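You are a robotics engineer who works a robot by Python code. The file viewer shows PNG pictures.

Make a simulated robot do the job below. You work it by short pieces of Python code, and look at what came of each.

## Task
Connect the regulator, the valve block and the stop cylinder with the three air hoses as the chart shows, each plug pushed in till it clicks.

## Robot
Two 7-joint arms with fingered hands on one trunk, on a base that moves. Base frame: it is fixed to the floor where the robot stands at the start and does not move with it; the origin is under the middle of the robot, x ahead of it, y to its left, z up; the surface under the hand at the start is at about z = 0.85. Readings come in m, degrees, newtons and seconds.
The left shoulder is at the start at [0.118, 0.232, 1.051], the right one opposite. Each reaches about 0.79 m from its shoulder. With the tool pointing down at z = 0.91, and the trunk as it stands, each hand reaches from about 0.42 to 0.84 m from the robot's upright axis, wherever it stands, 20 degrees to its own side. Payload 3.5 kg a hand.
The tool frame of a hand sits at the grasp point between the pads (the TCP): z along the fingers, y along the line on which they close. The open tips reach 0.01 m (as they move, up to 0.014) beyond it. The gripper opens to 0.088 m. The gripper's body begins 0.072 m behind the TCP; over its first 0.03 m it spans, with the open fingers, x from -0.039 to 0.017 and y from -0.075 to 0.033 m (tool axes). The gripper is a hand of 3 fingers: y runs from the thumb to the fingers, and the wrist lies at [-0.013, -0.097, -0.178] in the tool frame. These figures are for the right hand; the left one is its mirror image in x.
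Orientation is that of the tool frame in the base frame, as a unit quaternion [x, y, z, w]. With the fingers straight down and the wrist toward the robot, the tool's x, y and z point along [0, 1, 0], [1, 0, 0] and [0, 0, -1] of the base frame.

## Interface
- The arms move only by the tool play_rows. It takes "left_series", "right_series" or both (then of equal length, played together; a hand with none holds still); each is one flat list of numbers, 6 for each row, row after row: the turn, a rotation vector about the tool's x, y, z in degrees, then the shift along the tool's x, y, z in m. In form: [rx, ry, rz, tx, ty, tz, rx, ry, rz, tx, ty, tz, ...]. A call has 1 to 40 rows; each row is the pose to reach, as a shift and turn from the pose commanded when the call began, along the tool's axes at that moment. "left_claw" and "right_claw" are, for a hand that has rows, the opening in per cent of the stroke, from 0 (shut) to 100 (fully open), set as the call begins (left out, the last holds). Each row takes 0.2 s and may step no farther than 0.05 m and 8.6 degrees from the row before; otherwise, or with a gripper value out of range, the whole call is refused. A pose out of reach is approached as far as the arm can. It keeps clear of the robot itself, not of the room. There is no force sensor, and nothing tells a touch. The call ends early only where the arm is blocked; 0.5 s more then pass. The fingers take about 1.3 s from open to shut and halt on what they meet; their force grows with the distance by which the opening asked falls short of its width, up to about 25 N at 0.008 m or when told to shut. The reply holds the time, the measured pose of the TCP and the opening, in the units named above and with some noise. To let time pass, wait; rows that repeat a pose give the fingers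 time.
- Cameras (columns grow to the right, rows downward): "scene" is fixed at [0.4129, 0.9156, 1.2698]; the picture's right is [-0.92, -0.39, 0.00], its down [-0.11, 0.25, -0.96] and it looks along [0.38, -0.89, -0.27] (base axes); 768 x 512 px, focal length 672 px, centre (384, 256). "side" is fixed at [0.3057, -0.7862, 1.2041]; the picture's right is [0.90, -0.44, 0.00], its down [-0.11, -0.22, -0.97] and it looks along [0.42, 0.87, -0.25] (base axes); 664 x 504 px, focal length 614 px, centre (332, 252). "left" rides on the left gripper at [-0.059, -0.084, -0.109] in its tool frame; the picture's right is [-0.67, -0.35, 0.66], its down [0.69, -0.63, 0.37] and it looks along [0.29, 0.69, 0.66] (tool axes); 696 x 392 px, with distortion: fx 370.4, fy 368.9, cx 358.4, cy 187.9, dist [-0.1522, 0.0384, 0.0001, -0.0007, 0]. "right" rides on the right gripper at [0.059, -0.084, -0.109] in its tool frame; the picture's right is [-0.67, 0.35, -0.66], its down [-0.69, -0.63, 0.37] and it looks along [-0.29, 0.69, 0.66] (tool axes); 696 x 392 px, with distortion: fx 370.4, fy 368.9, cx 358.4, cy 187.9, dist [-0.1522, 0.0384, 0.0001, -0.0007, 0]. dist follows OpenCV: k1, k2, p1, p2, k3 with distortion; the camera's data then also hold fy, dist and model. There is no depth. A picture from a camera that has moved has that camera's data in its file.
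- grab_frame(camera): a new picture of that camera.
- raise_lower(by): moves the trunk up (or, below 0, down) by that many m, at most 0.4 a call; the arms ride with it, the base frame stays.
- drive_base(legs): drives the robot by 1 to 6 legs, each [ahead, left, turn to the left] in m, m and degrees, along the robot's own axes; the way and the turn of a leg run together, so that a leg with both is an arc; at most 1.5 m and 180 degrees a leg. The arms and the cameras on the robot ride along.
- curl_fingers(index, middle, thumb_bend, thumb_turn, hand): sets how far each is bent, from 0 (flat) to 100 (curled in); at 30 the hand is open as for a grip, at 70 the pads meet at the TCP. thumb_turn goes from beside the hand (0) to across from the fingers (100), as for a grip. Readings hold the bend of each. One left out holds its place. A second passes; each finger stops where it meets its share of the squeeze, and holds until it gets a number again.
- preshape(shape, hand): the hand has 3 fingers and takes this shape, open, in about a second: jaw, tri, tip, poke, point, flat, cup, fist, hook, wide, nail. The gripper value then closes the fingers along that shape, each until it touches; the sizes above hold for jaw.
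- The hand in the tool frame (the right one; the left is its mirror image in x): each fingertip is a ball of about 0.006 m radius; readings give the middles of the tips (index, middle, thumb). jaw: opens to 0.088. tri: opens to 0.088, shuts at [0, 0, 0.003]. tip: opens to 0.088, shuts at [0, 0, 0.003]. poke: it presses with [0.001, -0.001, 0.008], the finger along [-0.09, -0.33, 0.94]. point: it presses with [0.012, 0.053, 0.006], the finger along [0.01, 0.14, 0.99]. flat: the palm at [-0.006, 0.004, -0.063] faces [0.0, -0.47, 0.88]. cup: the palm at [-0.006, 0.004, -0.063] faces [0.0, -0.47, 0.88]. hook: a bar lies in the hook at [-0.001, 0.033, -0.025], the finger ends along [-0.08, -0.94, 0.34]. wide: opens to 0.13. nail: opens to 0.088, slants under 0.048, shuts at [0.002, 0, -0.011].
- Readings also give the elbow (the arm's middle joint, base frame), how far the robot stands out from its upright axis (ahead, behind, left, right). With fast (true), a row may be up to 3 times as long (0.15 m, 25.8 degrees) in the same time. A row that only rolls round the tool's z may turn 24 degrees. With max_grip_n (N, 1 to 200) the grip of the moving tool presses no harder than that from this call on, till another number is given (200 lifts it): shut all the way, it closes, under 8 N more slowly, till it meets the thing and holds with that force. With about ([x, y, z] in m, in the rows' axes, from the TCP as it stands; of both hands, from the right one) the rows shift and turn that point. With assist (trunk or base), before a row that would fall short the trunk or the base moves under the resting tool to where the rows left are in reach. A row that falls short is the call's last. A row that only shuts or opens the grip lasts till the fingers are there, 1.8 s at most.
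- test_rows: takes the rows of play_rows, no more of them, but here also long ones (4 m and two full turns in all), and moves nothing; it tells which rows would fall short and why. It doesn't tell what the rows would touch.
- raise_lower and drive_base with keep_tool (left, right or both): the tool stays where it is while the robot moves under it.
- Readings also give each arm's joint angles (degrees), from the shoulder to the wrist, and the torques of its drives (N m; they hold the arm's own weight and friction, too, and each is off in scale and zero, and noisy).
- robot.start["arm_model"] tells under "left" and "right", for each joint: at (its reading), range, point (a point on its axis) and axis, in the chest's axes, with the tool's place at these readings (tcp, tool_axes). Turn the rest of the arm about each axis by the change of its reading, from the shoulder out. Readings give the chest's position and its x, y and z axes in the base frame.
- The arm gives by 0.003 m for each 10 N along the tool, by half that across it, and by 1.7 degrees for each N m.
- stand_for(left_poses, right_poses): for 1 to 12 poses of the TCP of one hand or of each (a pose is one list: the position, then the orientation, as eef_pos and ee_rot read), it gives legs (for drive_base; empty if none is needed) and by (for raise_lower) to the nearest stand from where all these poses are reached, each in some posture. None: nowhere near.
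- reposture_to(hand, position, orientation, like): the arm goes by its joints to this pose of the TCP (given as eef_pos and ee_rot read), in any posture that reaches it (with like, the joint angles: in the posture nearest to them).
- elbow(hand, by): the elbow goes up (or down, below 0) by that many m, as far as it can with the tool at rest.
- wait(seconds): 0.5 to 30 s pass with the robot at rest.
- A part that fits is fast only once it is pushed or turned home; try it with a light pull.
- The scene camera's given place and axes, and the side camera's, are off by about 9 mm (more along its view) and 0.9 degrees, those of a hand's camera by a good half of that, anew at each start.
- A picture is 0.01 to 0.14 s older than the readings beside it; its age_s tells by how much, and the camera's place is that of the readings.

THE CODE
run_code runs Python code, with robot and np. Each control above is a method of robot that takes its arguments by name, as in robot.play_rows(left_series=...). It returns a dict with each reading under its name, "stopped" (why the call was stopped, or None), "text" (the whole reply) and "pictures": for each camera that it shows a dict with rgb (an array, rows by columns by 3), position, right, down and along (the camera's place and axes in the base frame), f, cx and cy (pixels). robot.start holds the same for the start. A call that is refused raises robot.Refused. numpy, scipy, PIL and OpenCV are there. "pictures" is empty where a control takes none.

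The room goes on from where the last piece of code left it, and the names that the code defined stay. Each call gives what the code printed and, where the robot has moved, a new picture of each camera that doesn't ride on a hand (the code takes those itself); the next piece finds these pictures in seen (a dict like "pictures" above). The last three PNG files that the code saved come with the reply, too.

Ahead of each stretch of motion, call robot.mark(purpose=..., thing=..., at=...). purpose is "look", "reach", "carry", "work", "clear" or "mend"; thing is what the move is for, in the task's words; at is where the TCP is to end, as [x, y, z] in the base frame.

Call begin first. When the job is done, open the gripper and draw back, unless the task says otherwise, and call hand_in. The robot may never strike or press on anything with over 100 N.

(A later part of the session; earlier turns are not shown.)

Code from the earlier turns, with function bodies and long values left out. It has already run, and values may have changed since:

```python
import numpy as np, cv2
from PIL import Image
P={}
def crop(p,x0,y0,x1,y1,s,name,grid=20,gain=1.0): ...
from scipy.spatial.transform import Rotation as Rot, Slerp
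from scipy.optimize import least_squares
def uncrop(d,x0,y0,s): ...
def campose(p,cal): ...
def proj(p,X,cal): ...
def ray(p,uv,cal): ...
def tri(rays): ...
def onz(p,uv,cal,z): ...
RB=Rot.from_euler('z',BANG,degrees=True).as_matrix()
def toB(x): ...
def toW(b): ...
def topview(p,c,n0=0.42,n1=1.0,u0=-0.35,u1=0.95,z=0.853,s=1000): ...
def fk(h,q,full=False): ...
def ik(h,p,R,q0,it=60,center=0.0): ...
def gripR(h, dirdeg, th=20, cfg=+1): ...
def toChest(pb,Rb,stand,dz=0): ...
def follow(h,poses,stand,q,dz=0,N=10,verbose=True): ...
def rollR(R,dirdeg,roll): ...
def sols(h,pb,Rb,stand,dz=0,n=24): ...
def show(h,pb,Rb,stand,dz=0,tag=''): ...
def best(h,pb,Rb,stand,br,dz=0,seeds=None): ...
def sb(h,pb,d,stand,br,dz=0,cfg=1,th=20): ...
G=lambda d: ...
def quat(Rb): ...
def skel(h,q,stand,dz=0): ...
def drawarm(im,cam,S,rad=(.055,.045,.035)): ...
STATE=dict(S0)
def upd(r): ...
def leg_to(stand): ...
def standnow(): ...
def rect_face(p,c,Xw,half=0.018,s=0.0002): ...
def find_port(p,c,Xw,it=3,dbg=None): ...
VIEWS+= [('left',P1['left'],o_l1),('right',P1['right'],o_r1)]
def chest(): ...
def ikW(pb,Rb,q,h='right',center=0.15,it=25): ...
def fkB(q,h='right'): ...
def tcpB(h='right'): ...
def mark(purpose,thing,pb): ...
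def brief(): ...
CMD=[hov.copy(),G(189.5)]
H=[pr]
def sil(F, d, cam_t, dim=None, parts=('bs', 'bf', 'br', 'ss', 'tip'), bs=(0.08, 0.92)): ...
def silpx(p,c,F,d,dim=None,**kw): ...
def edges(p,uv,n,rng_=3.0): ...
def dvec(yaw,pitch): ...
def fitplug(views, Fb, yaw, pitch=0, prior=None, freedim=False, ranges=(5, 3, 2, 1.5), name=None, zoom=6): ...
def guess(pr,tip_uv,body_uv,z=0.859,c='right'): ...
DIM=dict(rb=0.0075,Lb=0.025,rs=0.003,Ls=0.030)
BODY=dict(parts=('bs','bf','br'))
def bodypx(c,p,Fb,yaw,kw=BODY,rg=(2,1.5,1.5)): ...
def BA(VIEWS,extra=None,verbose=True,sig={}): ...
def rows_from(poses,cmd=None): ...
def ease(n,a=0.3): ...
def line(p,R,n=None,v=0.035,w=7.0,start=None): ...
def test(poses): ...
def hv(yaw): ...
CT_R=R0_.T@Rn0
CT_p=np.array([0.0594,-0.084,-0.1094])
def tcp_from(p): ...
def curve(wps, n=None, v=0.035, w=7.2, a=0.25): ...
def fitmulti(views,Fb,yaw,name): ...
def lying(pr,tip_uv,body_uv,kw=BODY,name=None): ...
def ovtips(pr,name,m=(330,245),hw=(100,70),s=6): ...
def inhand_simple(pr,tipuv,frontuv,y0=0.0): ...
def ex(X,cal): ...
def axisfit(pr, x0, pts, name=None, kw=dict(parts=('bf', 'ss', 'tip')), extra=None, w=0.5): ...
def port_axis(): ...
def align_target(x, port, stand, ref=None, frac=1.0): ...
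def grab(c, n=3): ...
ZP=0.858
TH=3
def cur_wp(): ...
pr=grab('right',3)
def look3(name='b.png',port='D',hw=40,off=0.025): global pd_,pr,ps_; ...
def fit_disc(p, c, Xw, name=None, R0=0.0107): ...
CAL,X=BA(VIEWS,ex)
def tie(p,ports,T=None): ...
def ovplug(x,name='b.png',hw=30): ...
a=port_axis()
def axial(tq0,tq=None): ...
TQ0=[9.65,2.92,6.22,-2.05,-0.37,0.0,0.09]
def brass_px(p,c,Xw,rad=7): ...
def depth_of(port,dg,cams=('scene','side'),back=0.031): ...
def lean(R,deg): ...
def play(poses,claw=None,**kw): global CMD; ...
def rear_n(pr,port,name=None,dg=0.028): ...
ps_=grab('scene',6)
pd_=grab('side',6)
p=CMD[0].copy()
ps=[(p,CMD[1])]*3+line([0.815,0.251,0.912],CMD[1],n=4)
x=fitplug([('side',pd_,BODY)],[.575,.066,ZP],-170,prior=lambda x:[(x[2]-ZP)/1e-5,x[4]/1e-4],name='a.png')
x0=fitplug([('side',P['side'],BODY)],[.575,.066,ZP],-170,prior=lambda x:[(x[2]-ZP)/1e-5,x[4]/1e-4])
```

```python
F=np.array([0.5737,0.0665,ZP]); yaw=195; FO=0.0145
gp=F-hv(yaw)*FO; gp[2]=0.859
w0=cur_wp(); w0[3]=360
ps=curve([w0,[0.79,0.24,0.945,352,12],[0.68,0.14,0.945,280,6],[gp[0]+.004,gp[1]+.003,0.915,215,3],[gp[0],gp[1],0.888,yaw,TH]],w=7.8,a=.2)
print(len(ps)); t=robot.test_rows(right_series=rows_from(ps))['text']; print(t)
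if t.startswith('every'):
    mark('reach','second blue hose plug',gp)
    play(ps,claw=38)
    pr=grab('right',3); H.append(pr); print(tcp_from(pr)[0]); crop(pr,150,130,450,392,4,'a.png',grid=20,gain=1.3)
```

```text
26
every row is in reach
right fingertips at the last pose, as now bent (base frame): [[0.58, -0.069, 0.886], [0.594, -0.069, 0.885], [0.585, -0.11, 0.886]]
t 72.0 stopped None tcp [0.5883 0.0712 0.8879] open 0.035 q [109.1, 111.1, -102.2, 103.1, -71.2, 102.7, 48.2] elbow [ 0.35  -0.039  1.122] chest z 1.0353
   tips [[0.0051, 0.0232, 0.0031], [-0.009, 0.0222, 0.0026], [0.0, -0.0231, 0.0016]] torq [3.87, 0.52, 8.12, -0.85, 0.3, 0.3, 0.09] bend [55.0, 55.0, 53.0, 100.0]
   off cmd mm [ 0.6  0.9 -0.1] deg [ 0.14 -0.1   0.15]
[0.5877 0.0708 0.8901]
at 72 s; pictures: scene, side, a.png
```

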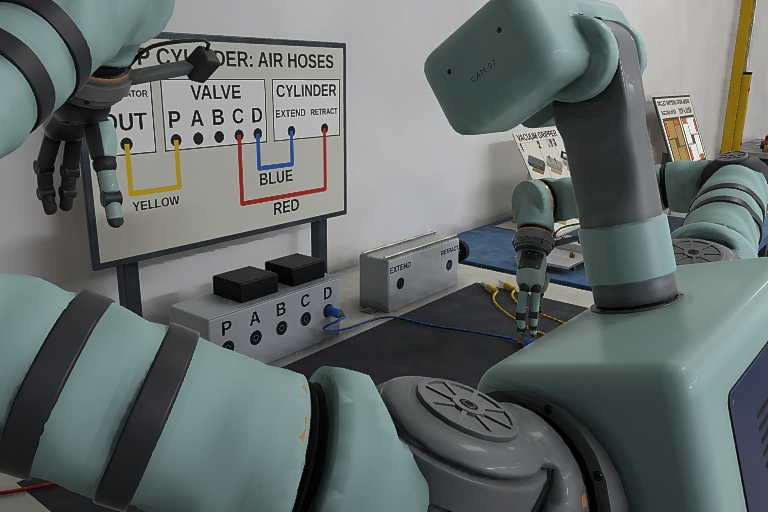

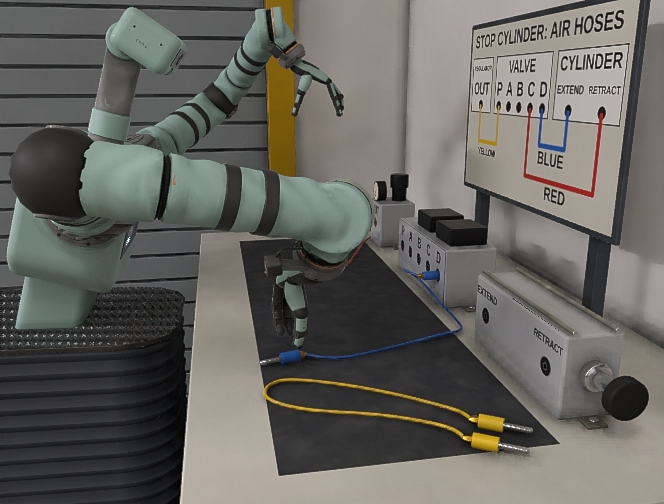

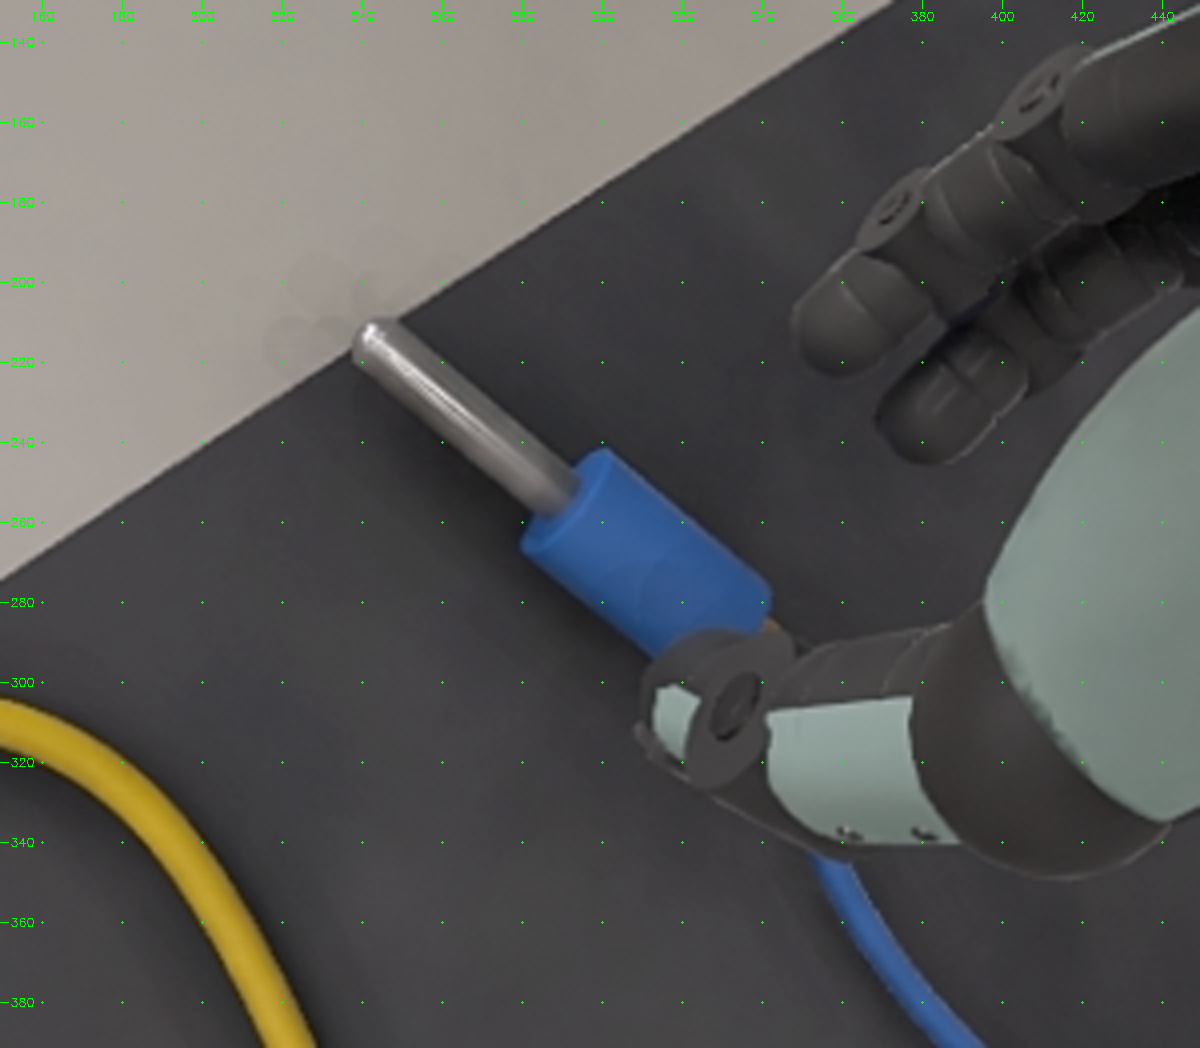

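```python
def repose(p):
    # the hand's pose as the mean of picture data, reading and command
    L=[tcp_from(p),tcpB(),CMD]; pm=np.mean([k[0] for k in L],0); Rm=Rot.from_matrix([k[1] for k in L]).mean().as_matrix()
    Rw=RB@Rm; Rc=Rw@CT_R; q=dict(p); q.update(position=toW(pm)+Rw@CT_p,right=Rc[:,0],down=Rc[:,1],along=Rc[:,2]); return q
def lying(pr,tipball,body_uv,name='a.png',kw=dict(parts=('bf','bs'),bs=(.05,.65))):
    q=repose(pr); F,yw=guess(q,tipball,body_uv,z=ZP)
    x=fitplug([('right',q,kw)],F,yw,prior=lambda x:np.r_[(x[2]-ZP)/1e-5,x[4]/1e-4,(proj(q,toW(x[:3])+dvec(x[3],x[4])*0.027,CAL['right'])-tipball)/.5],name=name)
    print('front',x[:3],'yaw',np.degrees(x[3]).round(1)%360); return x[:3],np.degrees(x[3])%360
def grasp(F,yaw,claw=None):
    gp=F-hv(yaw)*FO; gp[2]=0.8588; w0=cur_wp()
    if abs(w0[3]-yaw)>180: w0[3]+=360*np.sign(yaw-w0[3])
    play(curve([w0,[gp[0],gp[1],0.872,yaw,TH],[*gp,yaw,TH]],n=5,a=.4),claw=claw)
    q=grab('right',2); p_,R_=tcp_from(q); print('by camera',p_); crop(q,230,170,430,320,6,'b.png',grid=10,gain=1.4); return q
F,yaw=lying(pr,np.array([243.8,215.3]),(310,270))
pr=grasp(F,yaw)
x=fitplug([('right',pr,dict(parts=('bf','bs'),bs=(.05,.6)))],F,yaw,prior=lambda x:[(x[2]-ZP)/1e-5,x[4]/1e-4]); p_,R_=tcp_from(pr)
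print(x[:3],np.degrees(x[3]),'front in tool',R_.T@(x[:3]-p_)*1e3)
```

```text
front [0.5745 0.0675 0.858 ] yaw 195.5
t 73.5 stopped None tcp [0.5886 0.0714 0.8594] open 0.0349 q [105.6, 109.4, -104.1, 103.3, -68.9, 96.9, 47.4] elbow [ 0.361 -0.037  1.124] chest z 1.0347
   tips [[0.0051, 0.0232, 0.0031], [-0.009, 0.0222, 0.0026], [0.0008, -0.0244, 0.0022]] torq [3.66, 0.79, 6.25, -1.11, -0.13, -0.2, 0.07] bend [55.0, 56.0, 53.0, 100.0]
   off cmd mm [ 0.2 -0.   0.6] deg [ 0.26 -0.07  0.17]
by camera [0.5893 0.0734 0.8605]
[0.5761 0.0692 0.858 ] 195.5062773617074 front in tool [13.669  -0.4654  3.2115]
at 73 s; pictures: scene, side, a.png, b.png
```

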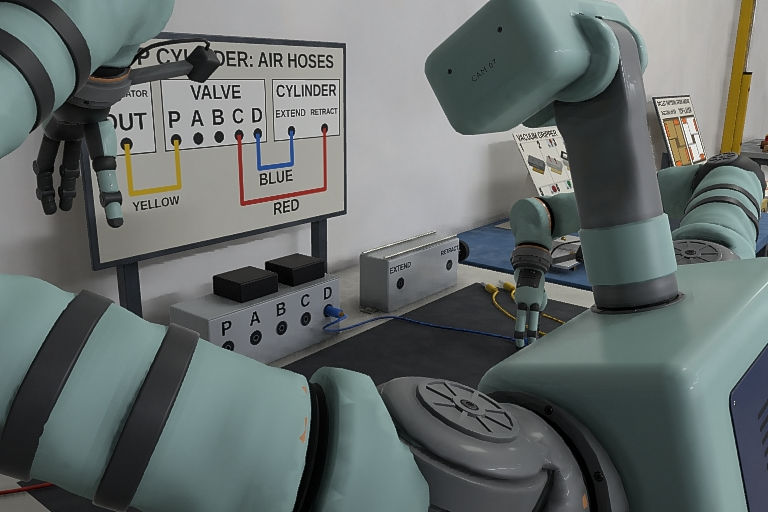

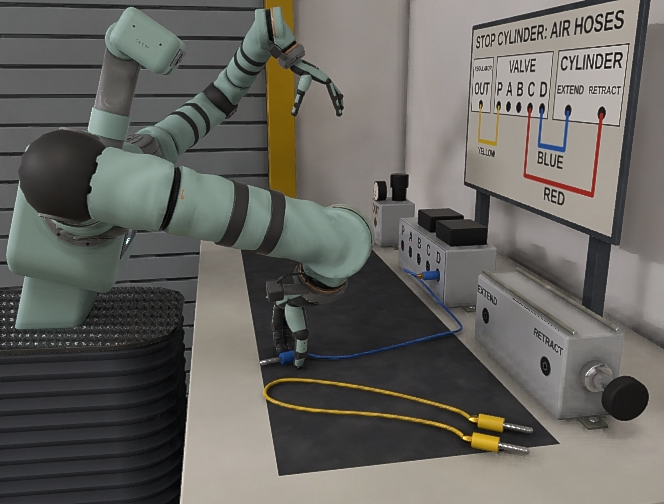

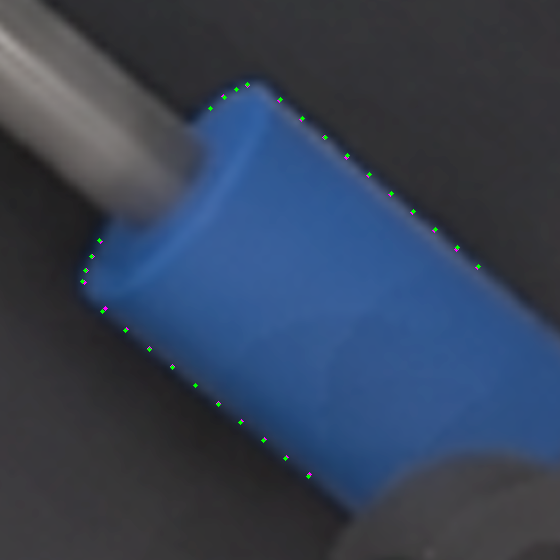

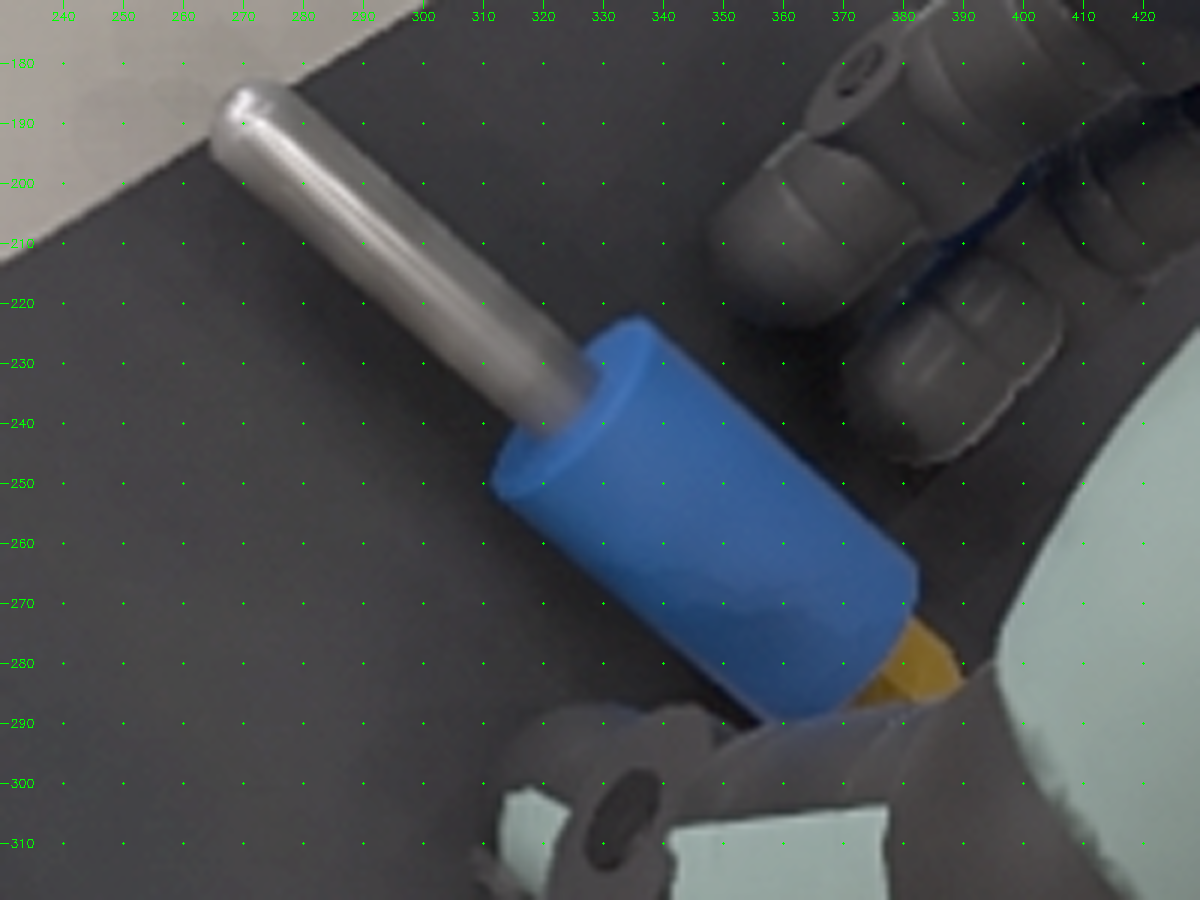

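```python
play([(CMD[0],CMD[1])],claw=0,max_grip_n=8)
g=CMD[0]; E=toB(X['EXT'])
ps=curve([[*g,yaw,TH],[g[0],g[1],0.882,yaw+3,TH],[0.61,0.065,0.92,230,TH],[0.67,0.055,0.93,290,TH],[0.725,0.06,0.915,342,TH],[E[0]-0.088,E[1],0.903,360.2,TH]],w=7.5,a=.22)
print(len(ps)); t=robot.test_rows(right_series=rows_from(ps))['text']; print(t)
if t.startswith('every'):
    mark('carry','second blue hose plug to cylinder port EXTEND',[0.842,E[1],0.903])
    play(ps); look3(port='EXT',off=0.06); crop(pr,0,0,696,392,2,'c.png',grid=40,gain=1.3)
```

```text
t 74.2 stopped None tcp [0.589  0.0725 0.8593] open 0.022 q [105.6, 109.4, -104.0, 103.3, -68.8, 96.9, 47.4] elbow [ 0.361 -0.037  1.124] chest z 1.0346
   tips [[0.0059, 0.0154, 0.0023], [-0.0088, 0.0162, 0.0027], [-0.0005, -0.0172, 0.0027]] torq [2.8, 1.25, 5.95, -0.95, -0.28, -0.08, 0.1] bend [61.0, 61.0, 59.0, 100.0]
   off cmd mm [0.6 1.1 0.5] deg [ 0.27 -0.07  0.29]
27
every row is in reach
right fingertips at the last pose, as now bent (base frame): [[0.757, -0.162, 0.901], [0.743, -0.158, 0.9], [0.761, -0.129, 0.9]]
t 79.9 stopped None tcp [0.7672 0.0632 0.9028] open 0.0114 q [129.2, 78.3, -120.2, 97.1, -133.3, 108.6, -85.8] elbow [0.495 0.037 1.171] chest z 1.0364
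   tips [[0.0042, 0.0102, 0.0034], [-0.0101, 0.0101, 0.003], [-0.0006, -0.0127, 0.0015]] torq [7.32, 0.09, 7.77, -1.84, -0.42, -0.03, 0.13] bend [66.0, 66.0, 64.0, 100.0]
   off cmd mm [-0.1  1.2 -0.2] deg [-0.16 -0.14  0.12]
tcp by camera [0.7668 0.0635 0.9032] port px [181.0915 100.9249]
at 80 s; pictures: scene, side, b.png, a.png, c.png
```

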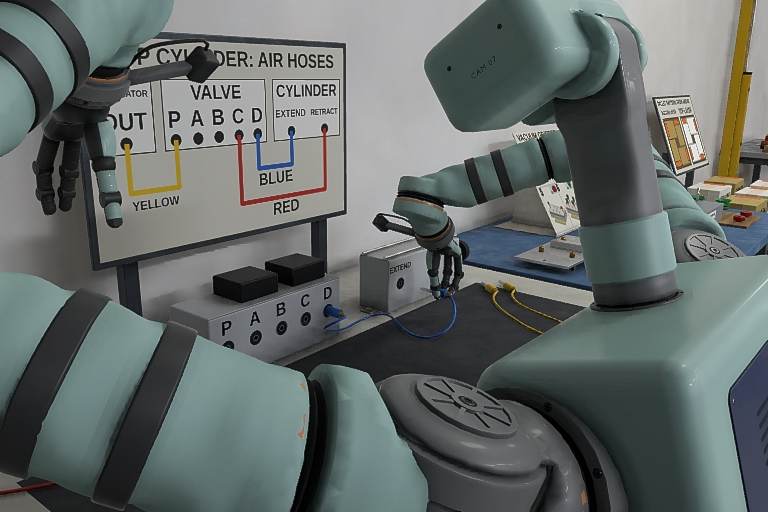

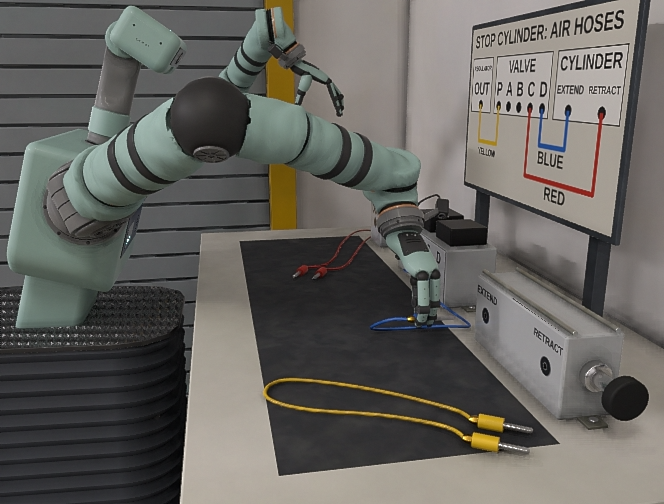

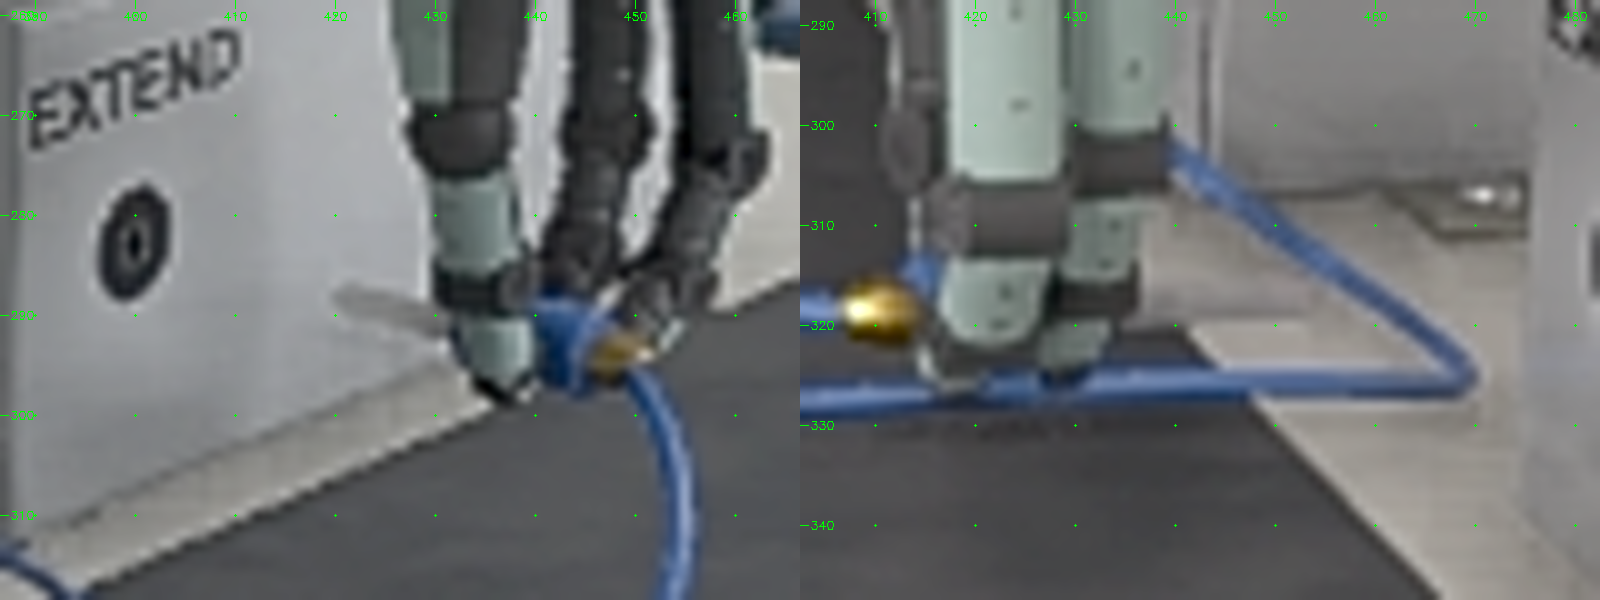

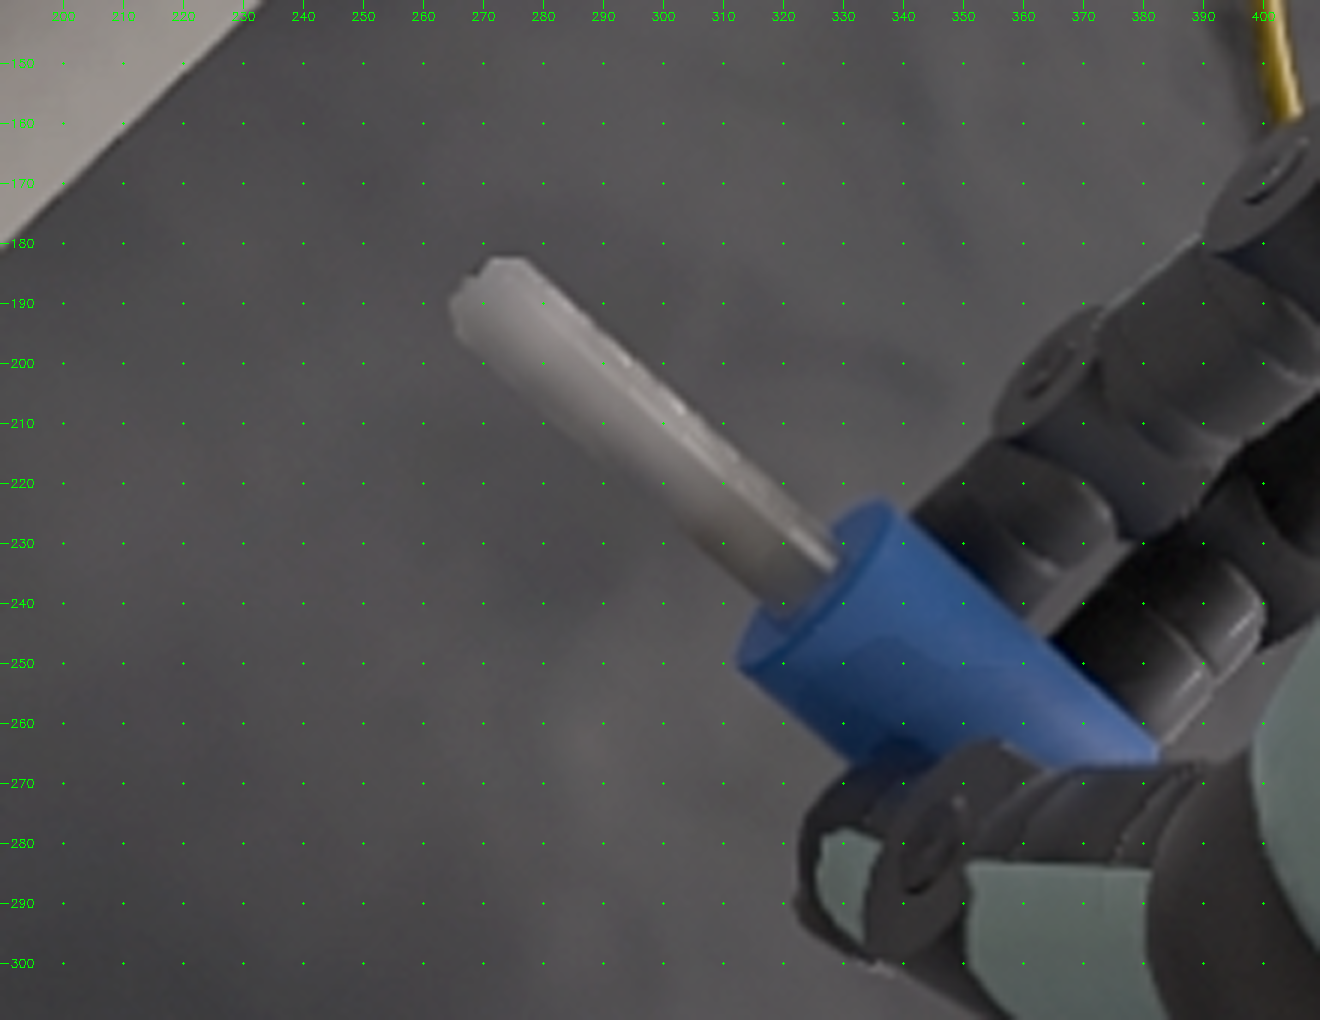

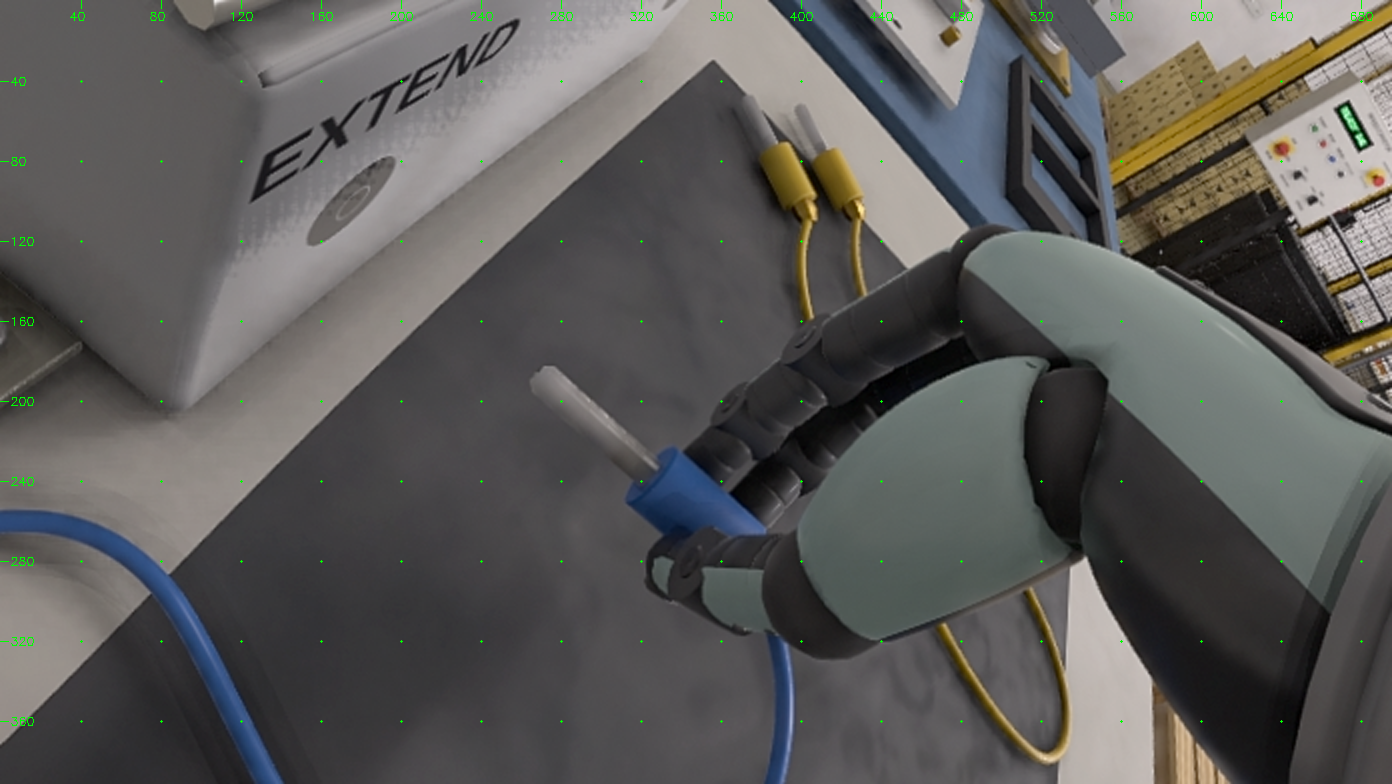

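```python
def addview(p,ports):
    global CAL,X
    T=[]; o={}
    for k in ports: o[k],sh=fit_disc(p,'right',X[k],T,R0=.011); print(k,'disc shift px',sh.round(1))
    Image.fromarray(np.hstack(T)).save('c.png'); VIEWS.append(('right',p,o)); CAL,X=BA(VIEWS,ex,verbose=False)
    for k in ports: print(k,toB(X[k]))
    return tie(p,ports)
prt=addview(repose(pr),['EXT'])
def measure(prt,port,tip_hand,pts,guessdir=(0,0)):
    t,d=ray(prt,tip_hand,CAL['right']); tipc=toB(t+d*(toB(X[port])[2]-t[2])/d[2])
    x=axisfit(prt,np.r_[tipc-[.027,0,0],*guessdir],pts,name='a.png'); ovplug(x)
    tip=x[:3]+toB(dvec(x[3],x[4]))*DIM['Ls']; a=port_axis(); e=tip-toB(X[port]); print('tip from port axis mm',((e-a*(e@a))*1e3).round(2),'stand-off',round(-e@a*1e3,1))
    p_,R_=tcp_from(prt); print('front in tool',R_.T@(x[:3]-p_)*1e3,'axis in tool',R_.T@toB(dvec(x[3],x[4])))
    return x
x=measure(prt,'EXT',(272.5,190.3),[('scene',ps_,0.027,(421.3,288.3)),('scene',ps_,-0.0255,(445.5,293.5)),('side',pd_,-0.036,(406.8,318.6)),('side',pd_,0.017,(445,317.3))])
```

```text
EXT disc shift px [-4.9 -2.1]
EXT [0.8556 0.0627 0.9005]
tie deg [-0.02  0.05  0.  ] mm (bench) [-0.6 -0.3  0. ] res [0.1 0.1]
front [0.7801 0.0637 0.9016] yaw,pitch [-0.9 -1.7] tip [0.8101 0.0632 0.9007] pt res [array([ 0.1, -0.1]), array([0.5, 0.1]), array([-0.1, -0.1]), array([-0.6, -0.1])]
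tip from port axis mm [-0.01  0.86  0.25] stand-off 45.5
front in tool [13.7162 -1.0315  2.2293] axis in tool [0.9964 0.0194 0.0819]
at 80 s; pictures: c.png, a.png, b.png
```

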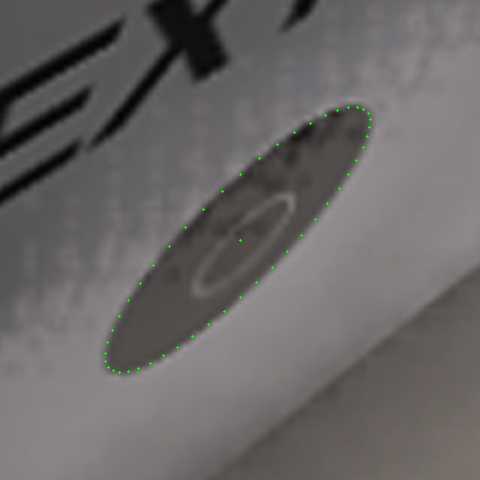

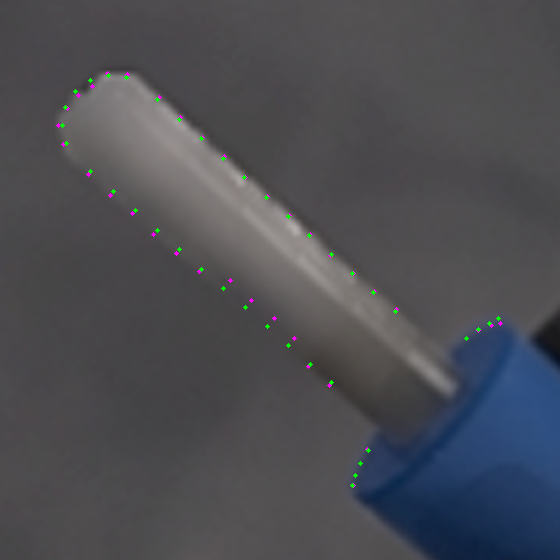

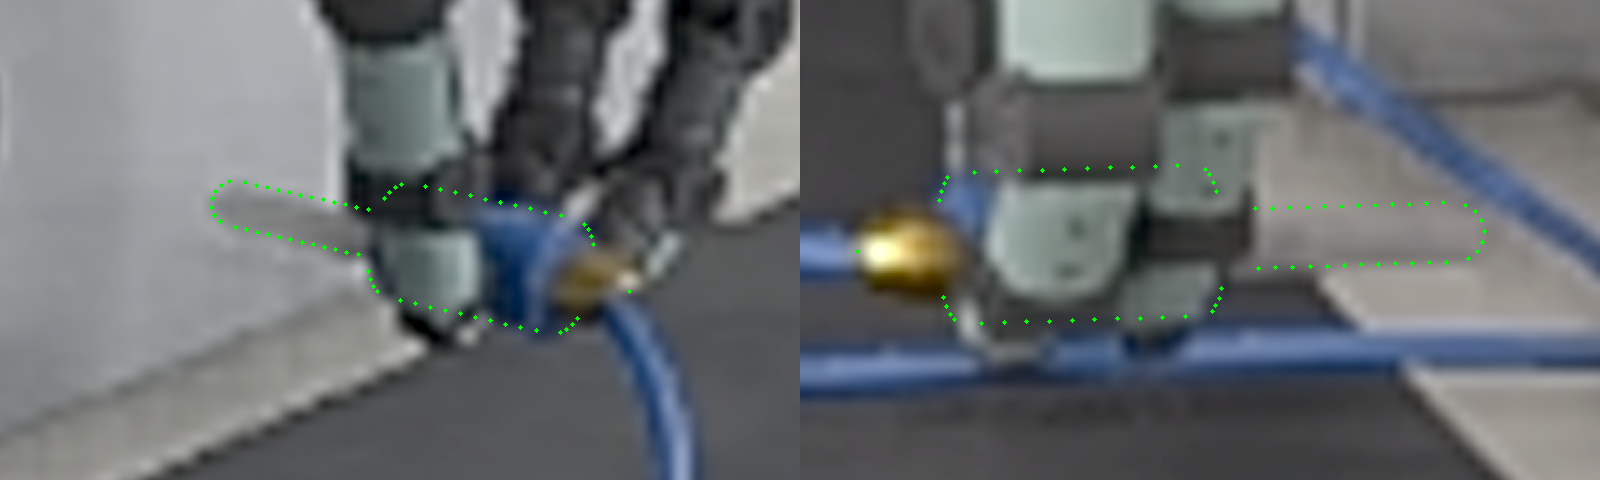

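```python
a=port_axis()
pT,RT=align_target(x,toB(X['EXT']),0.003)
play(line(pT,RT,n=6)); TQ0=list(STATE['right_joint torques'])
def check(port,s=0.003,hw=22):
    global ps_,pd_,pr
    ps_=grab('scene',6); pd_=grab('side',6); pr=grab('right',2); T=[]; a=port_axis(); F=toW(toB(X[port])-a*(s+DIM['Ls'])); d=toW(a)
    for c,p in(('scene',ps_),('side',pd_)):
        m=proj(p,F+d*.012,CAL[c]); z=400/hw/(1 if c=='scene' else 1.25); im=cv2.warpAffine(p['rgb'],np.array([[z,0,400-z*m[0]],[0,z,240-z*m[1]]]),(800,480),flags=cv2.INTER_CUBIC); im=np.clip(255*(im/255.)**(1/1.5),0,255).astype(np.uint8).copy(); raw=im.copy()
        for k in list(silpx(p,c,F,d)[0])+[proj(p,F-d*.036,CAL[c])]: cv2.circle(im,tuple(np.round((k-m)*z+[400,240]).astype(int).tolist()),2,(0,255,0),-1)
        T.append(np.vstack([raw,im]))
    Image.fromarray(np.hstack(T)).save('b.png'); crop(pr,230,150,430,310,5,'a.png',grid=10,gain=1.4)
check('EXT')
```

```text
t 81.3 stopped None tcp [0.8093 0.0614 0.9027] open 0.0115 q [125.3, 72.6, -117.8, 86.5, -131.2, 104.4, -87.8] elbow [0.521 0.058 1.163] chest z 1.0364
   tips [[0.0055, 0.0105, 0.0028], [-0.0079, 0.0111, 0.0028], [-0.0008, -0.0131, 0.0019]] torq [8.59, 1.14, 7.19, -1.84, -0.41, -0.12, 0.11] bend [67.0, 66.0, 64.0, 100.0]
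   off cmd mm [-0.4  0.9  1.2] deg [-0.1   0.06 -0.21]
at 81 s; pictures: scene, side, b.png, a.png
```

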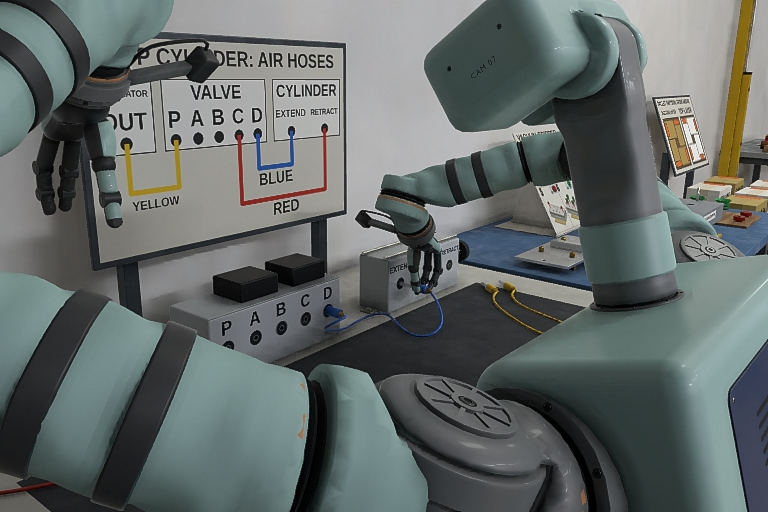

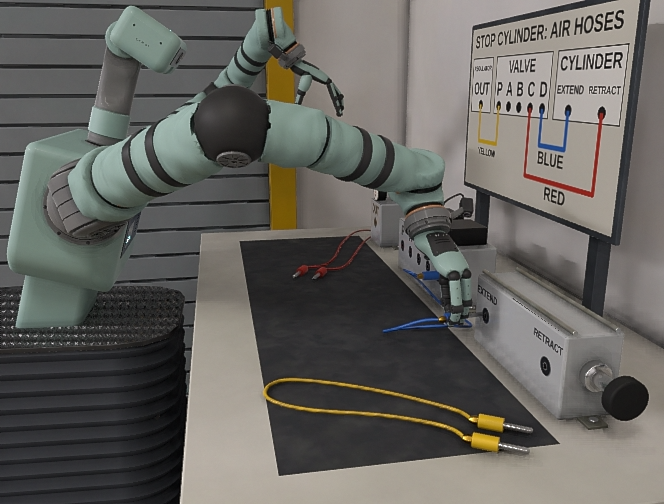

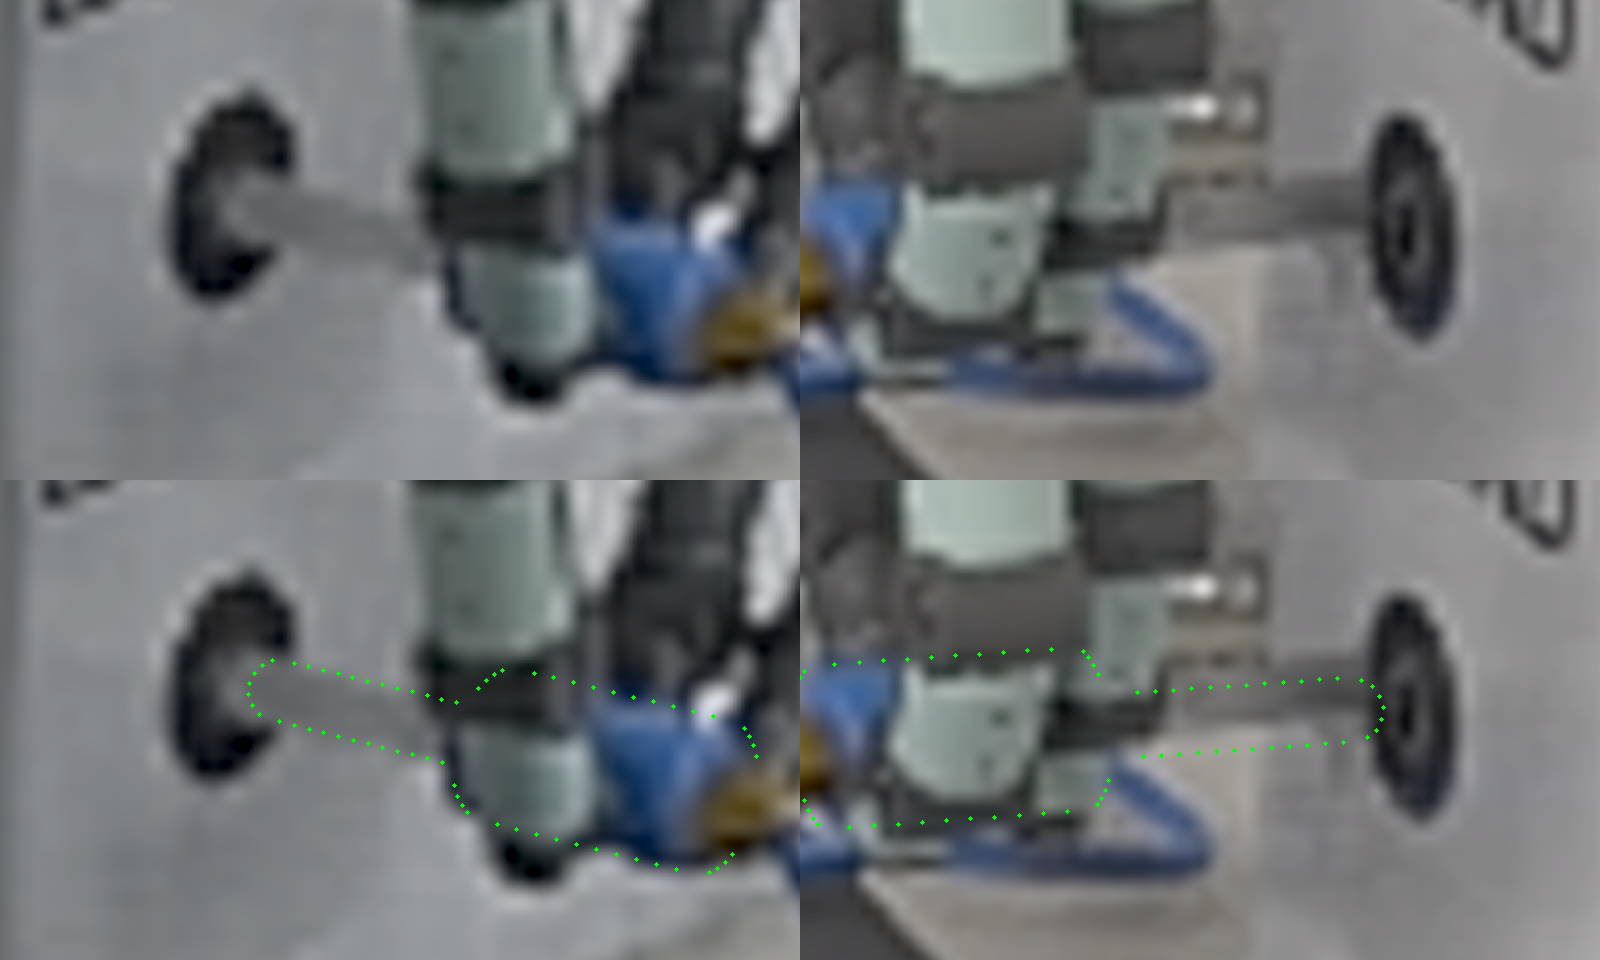

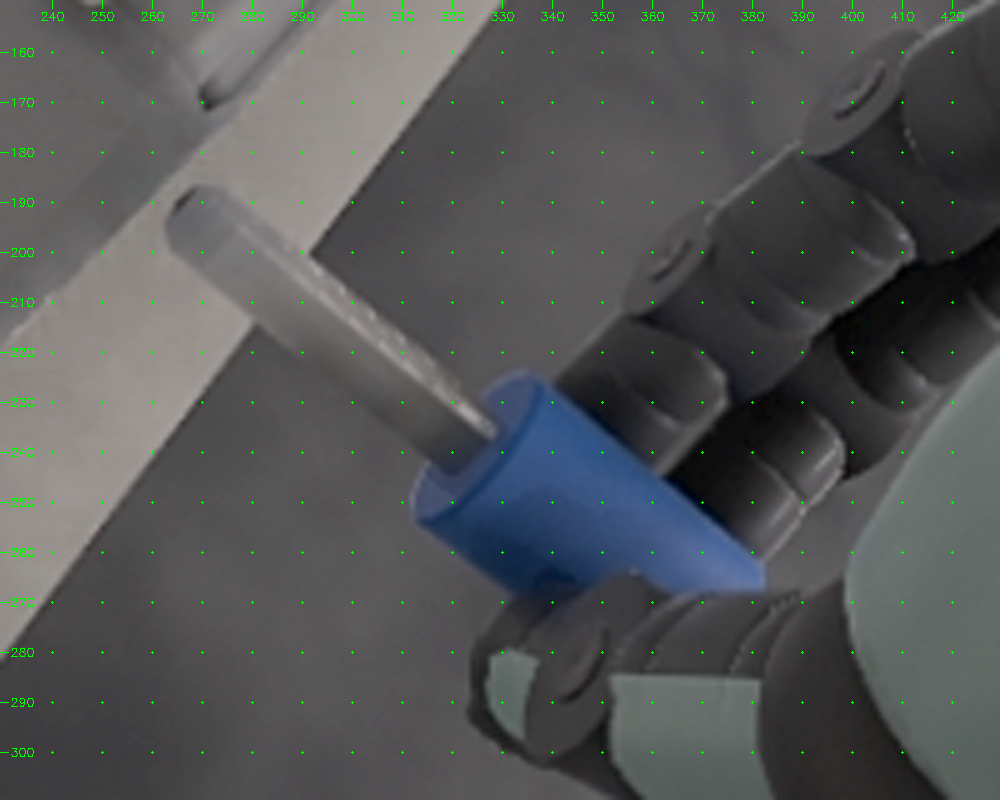

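```python
def unzoom(port,c,XY,s=0.003,hw=22):
    a=port_axis(); F=toW(toB(X[port])-a*(s+DIM['Ls'])); p=ps_ if c=='scene' else pd_; m=proj(p,F+toW(a)*.012,CAL[c]); z=400/hw/(1 if c=='scene' else 1.25)
    return m+(np.array(XY,float)-[400 if c=='scene' else 1200,240])/z
def measure2(prt,port,tip_hand,lines,sig=0.0007,name='a.png'):
    # lines: (cam, pixel on the plug's axis); the hand camera's place may be off by sig
    t,d=ray(prt,tip_hand,CAL['right']); tipc=toB(t+d*(toB(X[port])[2]-t[2])/d[2])
    xh=fitplug([('right',prt,dict(parts=('bf','ss','tip')))],tipc-[.027,0,0],0,0,ranges=(3,2,1.5),name=name)
    S=[-0.0,0.027]; hp=proj(prt,np.array([toW(xh[:3])+dvec(xh[3],xh[4])*s for s in S]),CAL['right']); p_,R_=tcp_from(prt)
    def res(v):
        F=toW(v[:3]); d=dvec(v[3],v[4]); r=list(((proj(prt,np.array([F+d*s+toW(v[5:8]) for s in S]),CAL['right'])-hp)/.5).ravel())
        for c,uv,sg in lines:
            p=ps_ if c=='scene' else pd_; A,B=proj(p,np.array([F,F+d*.03]),CAL[c]); n=np.array([-(B-A)[1],(B-A)[0]]); n/=np.linalg.norm(n); r.append((uv-A)@n/sg)
        r+=list(v[5:8]/sig); r.append(((R_.T@(v[:3]+v[5:8]-toB(d)*.0137-p_))[1]+0.001)/.001); return np.array(r)
    s=least_squares(res,np.r_[xh[:5],0,0,0],x_scale=[1e-3]*3+[.02]*2+[1e-3]*3); v=s.x; x=np.r_[v[:5],xh[5:]]
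    tip=x[:3]+toB(dvec(x[3],x[4]))*DIM['Ls']; a=port_axis(); e=tip-toB(X[port])
    print('yaw,pitch',np.degrees(v[3:5]).round(1),'tip from port axis mm',((e-a*(e@a))*1e3).round(2),'stand-off',round(-e@a*1e3,1),'res',s.fun.round(1)); return x
L=[('side',unzoom('EXT','side',(1320,205)),.3),('side',unzoom('EXT','side',(1200,217)),.4),('scene',unzoom('EXT','scene',(300,217)),.3),('scene',unzoom('EXT','scene',(400,240)),.3),('scene',brass_px(ps_,'scene',toW(toB(X['EXT'])-a*0.063)),.4),('side',brass_px(pd_,'side',toW(toB(X['EXT'])-a*0.064)),.3)]
x=measure2(repose(pr),'EXT',(270.3,194.8),L); ovplug(x)
```

```text
yaw,pitch [4.3 2.3] tip from port axis mm [-0.03  3.73  1.62] stand-off 3.0 res [-1.1 -0.9  1.   0.9  0.3 -0.6 -0.3  0.2 -0.3  0.4 -0.   0.   0.8 -0.7]
at 81 s; pictures: a.png, b.png
```

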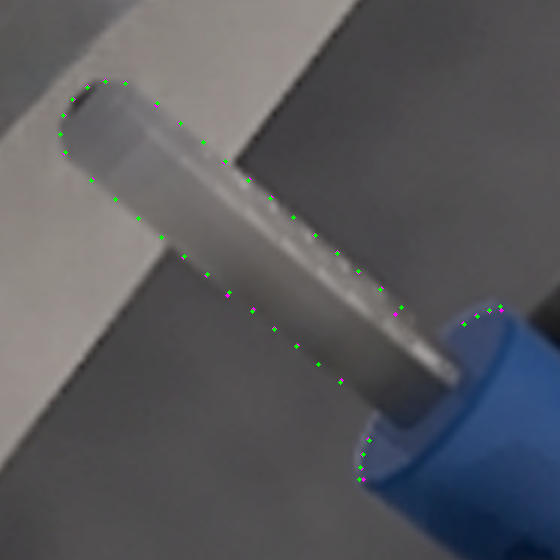

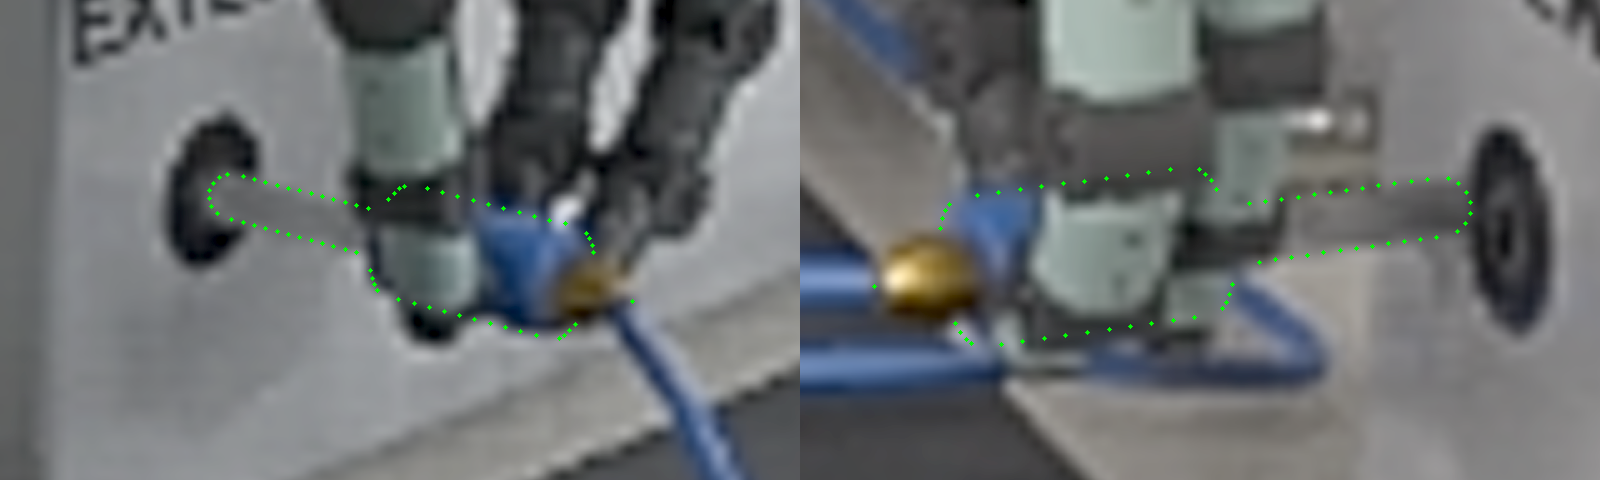

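```python
pT,RT=align_target(x,toB(X['EXT']),0.0025)
play(line(pT,RT,n=3)); TQ0=list(STATE['right_joint torques'])
check('EXT')
```

```text
t 82.2 stopped None tcp [0.8118 0.0604 0.9014] open 0.0082 q [125.0, 70.0, -118.6, 81.8, -129.1, 107.4, -90.2] elbow [0.531 0.064 1.162] chest z 1.0364
   tips [[0.0053, 0.0091, 0.0019], [-0.0085, 0.01, 0.0026], [-0.001, -0.0134, 0.0032]] torq [8.68, 0.92, 6.35, -2.65, -0.34, 0.02, 0.08] bend [67.0, 66.0, 66.0, 100.0]
   off cmd mm [ 1.8  0.7 -0.2] deg [0.07 0.04 0.13]
at 82 s; pictures: scene, side, b.png, a.png
```

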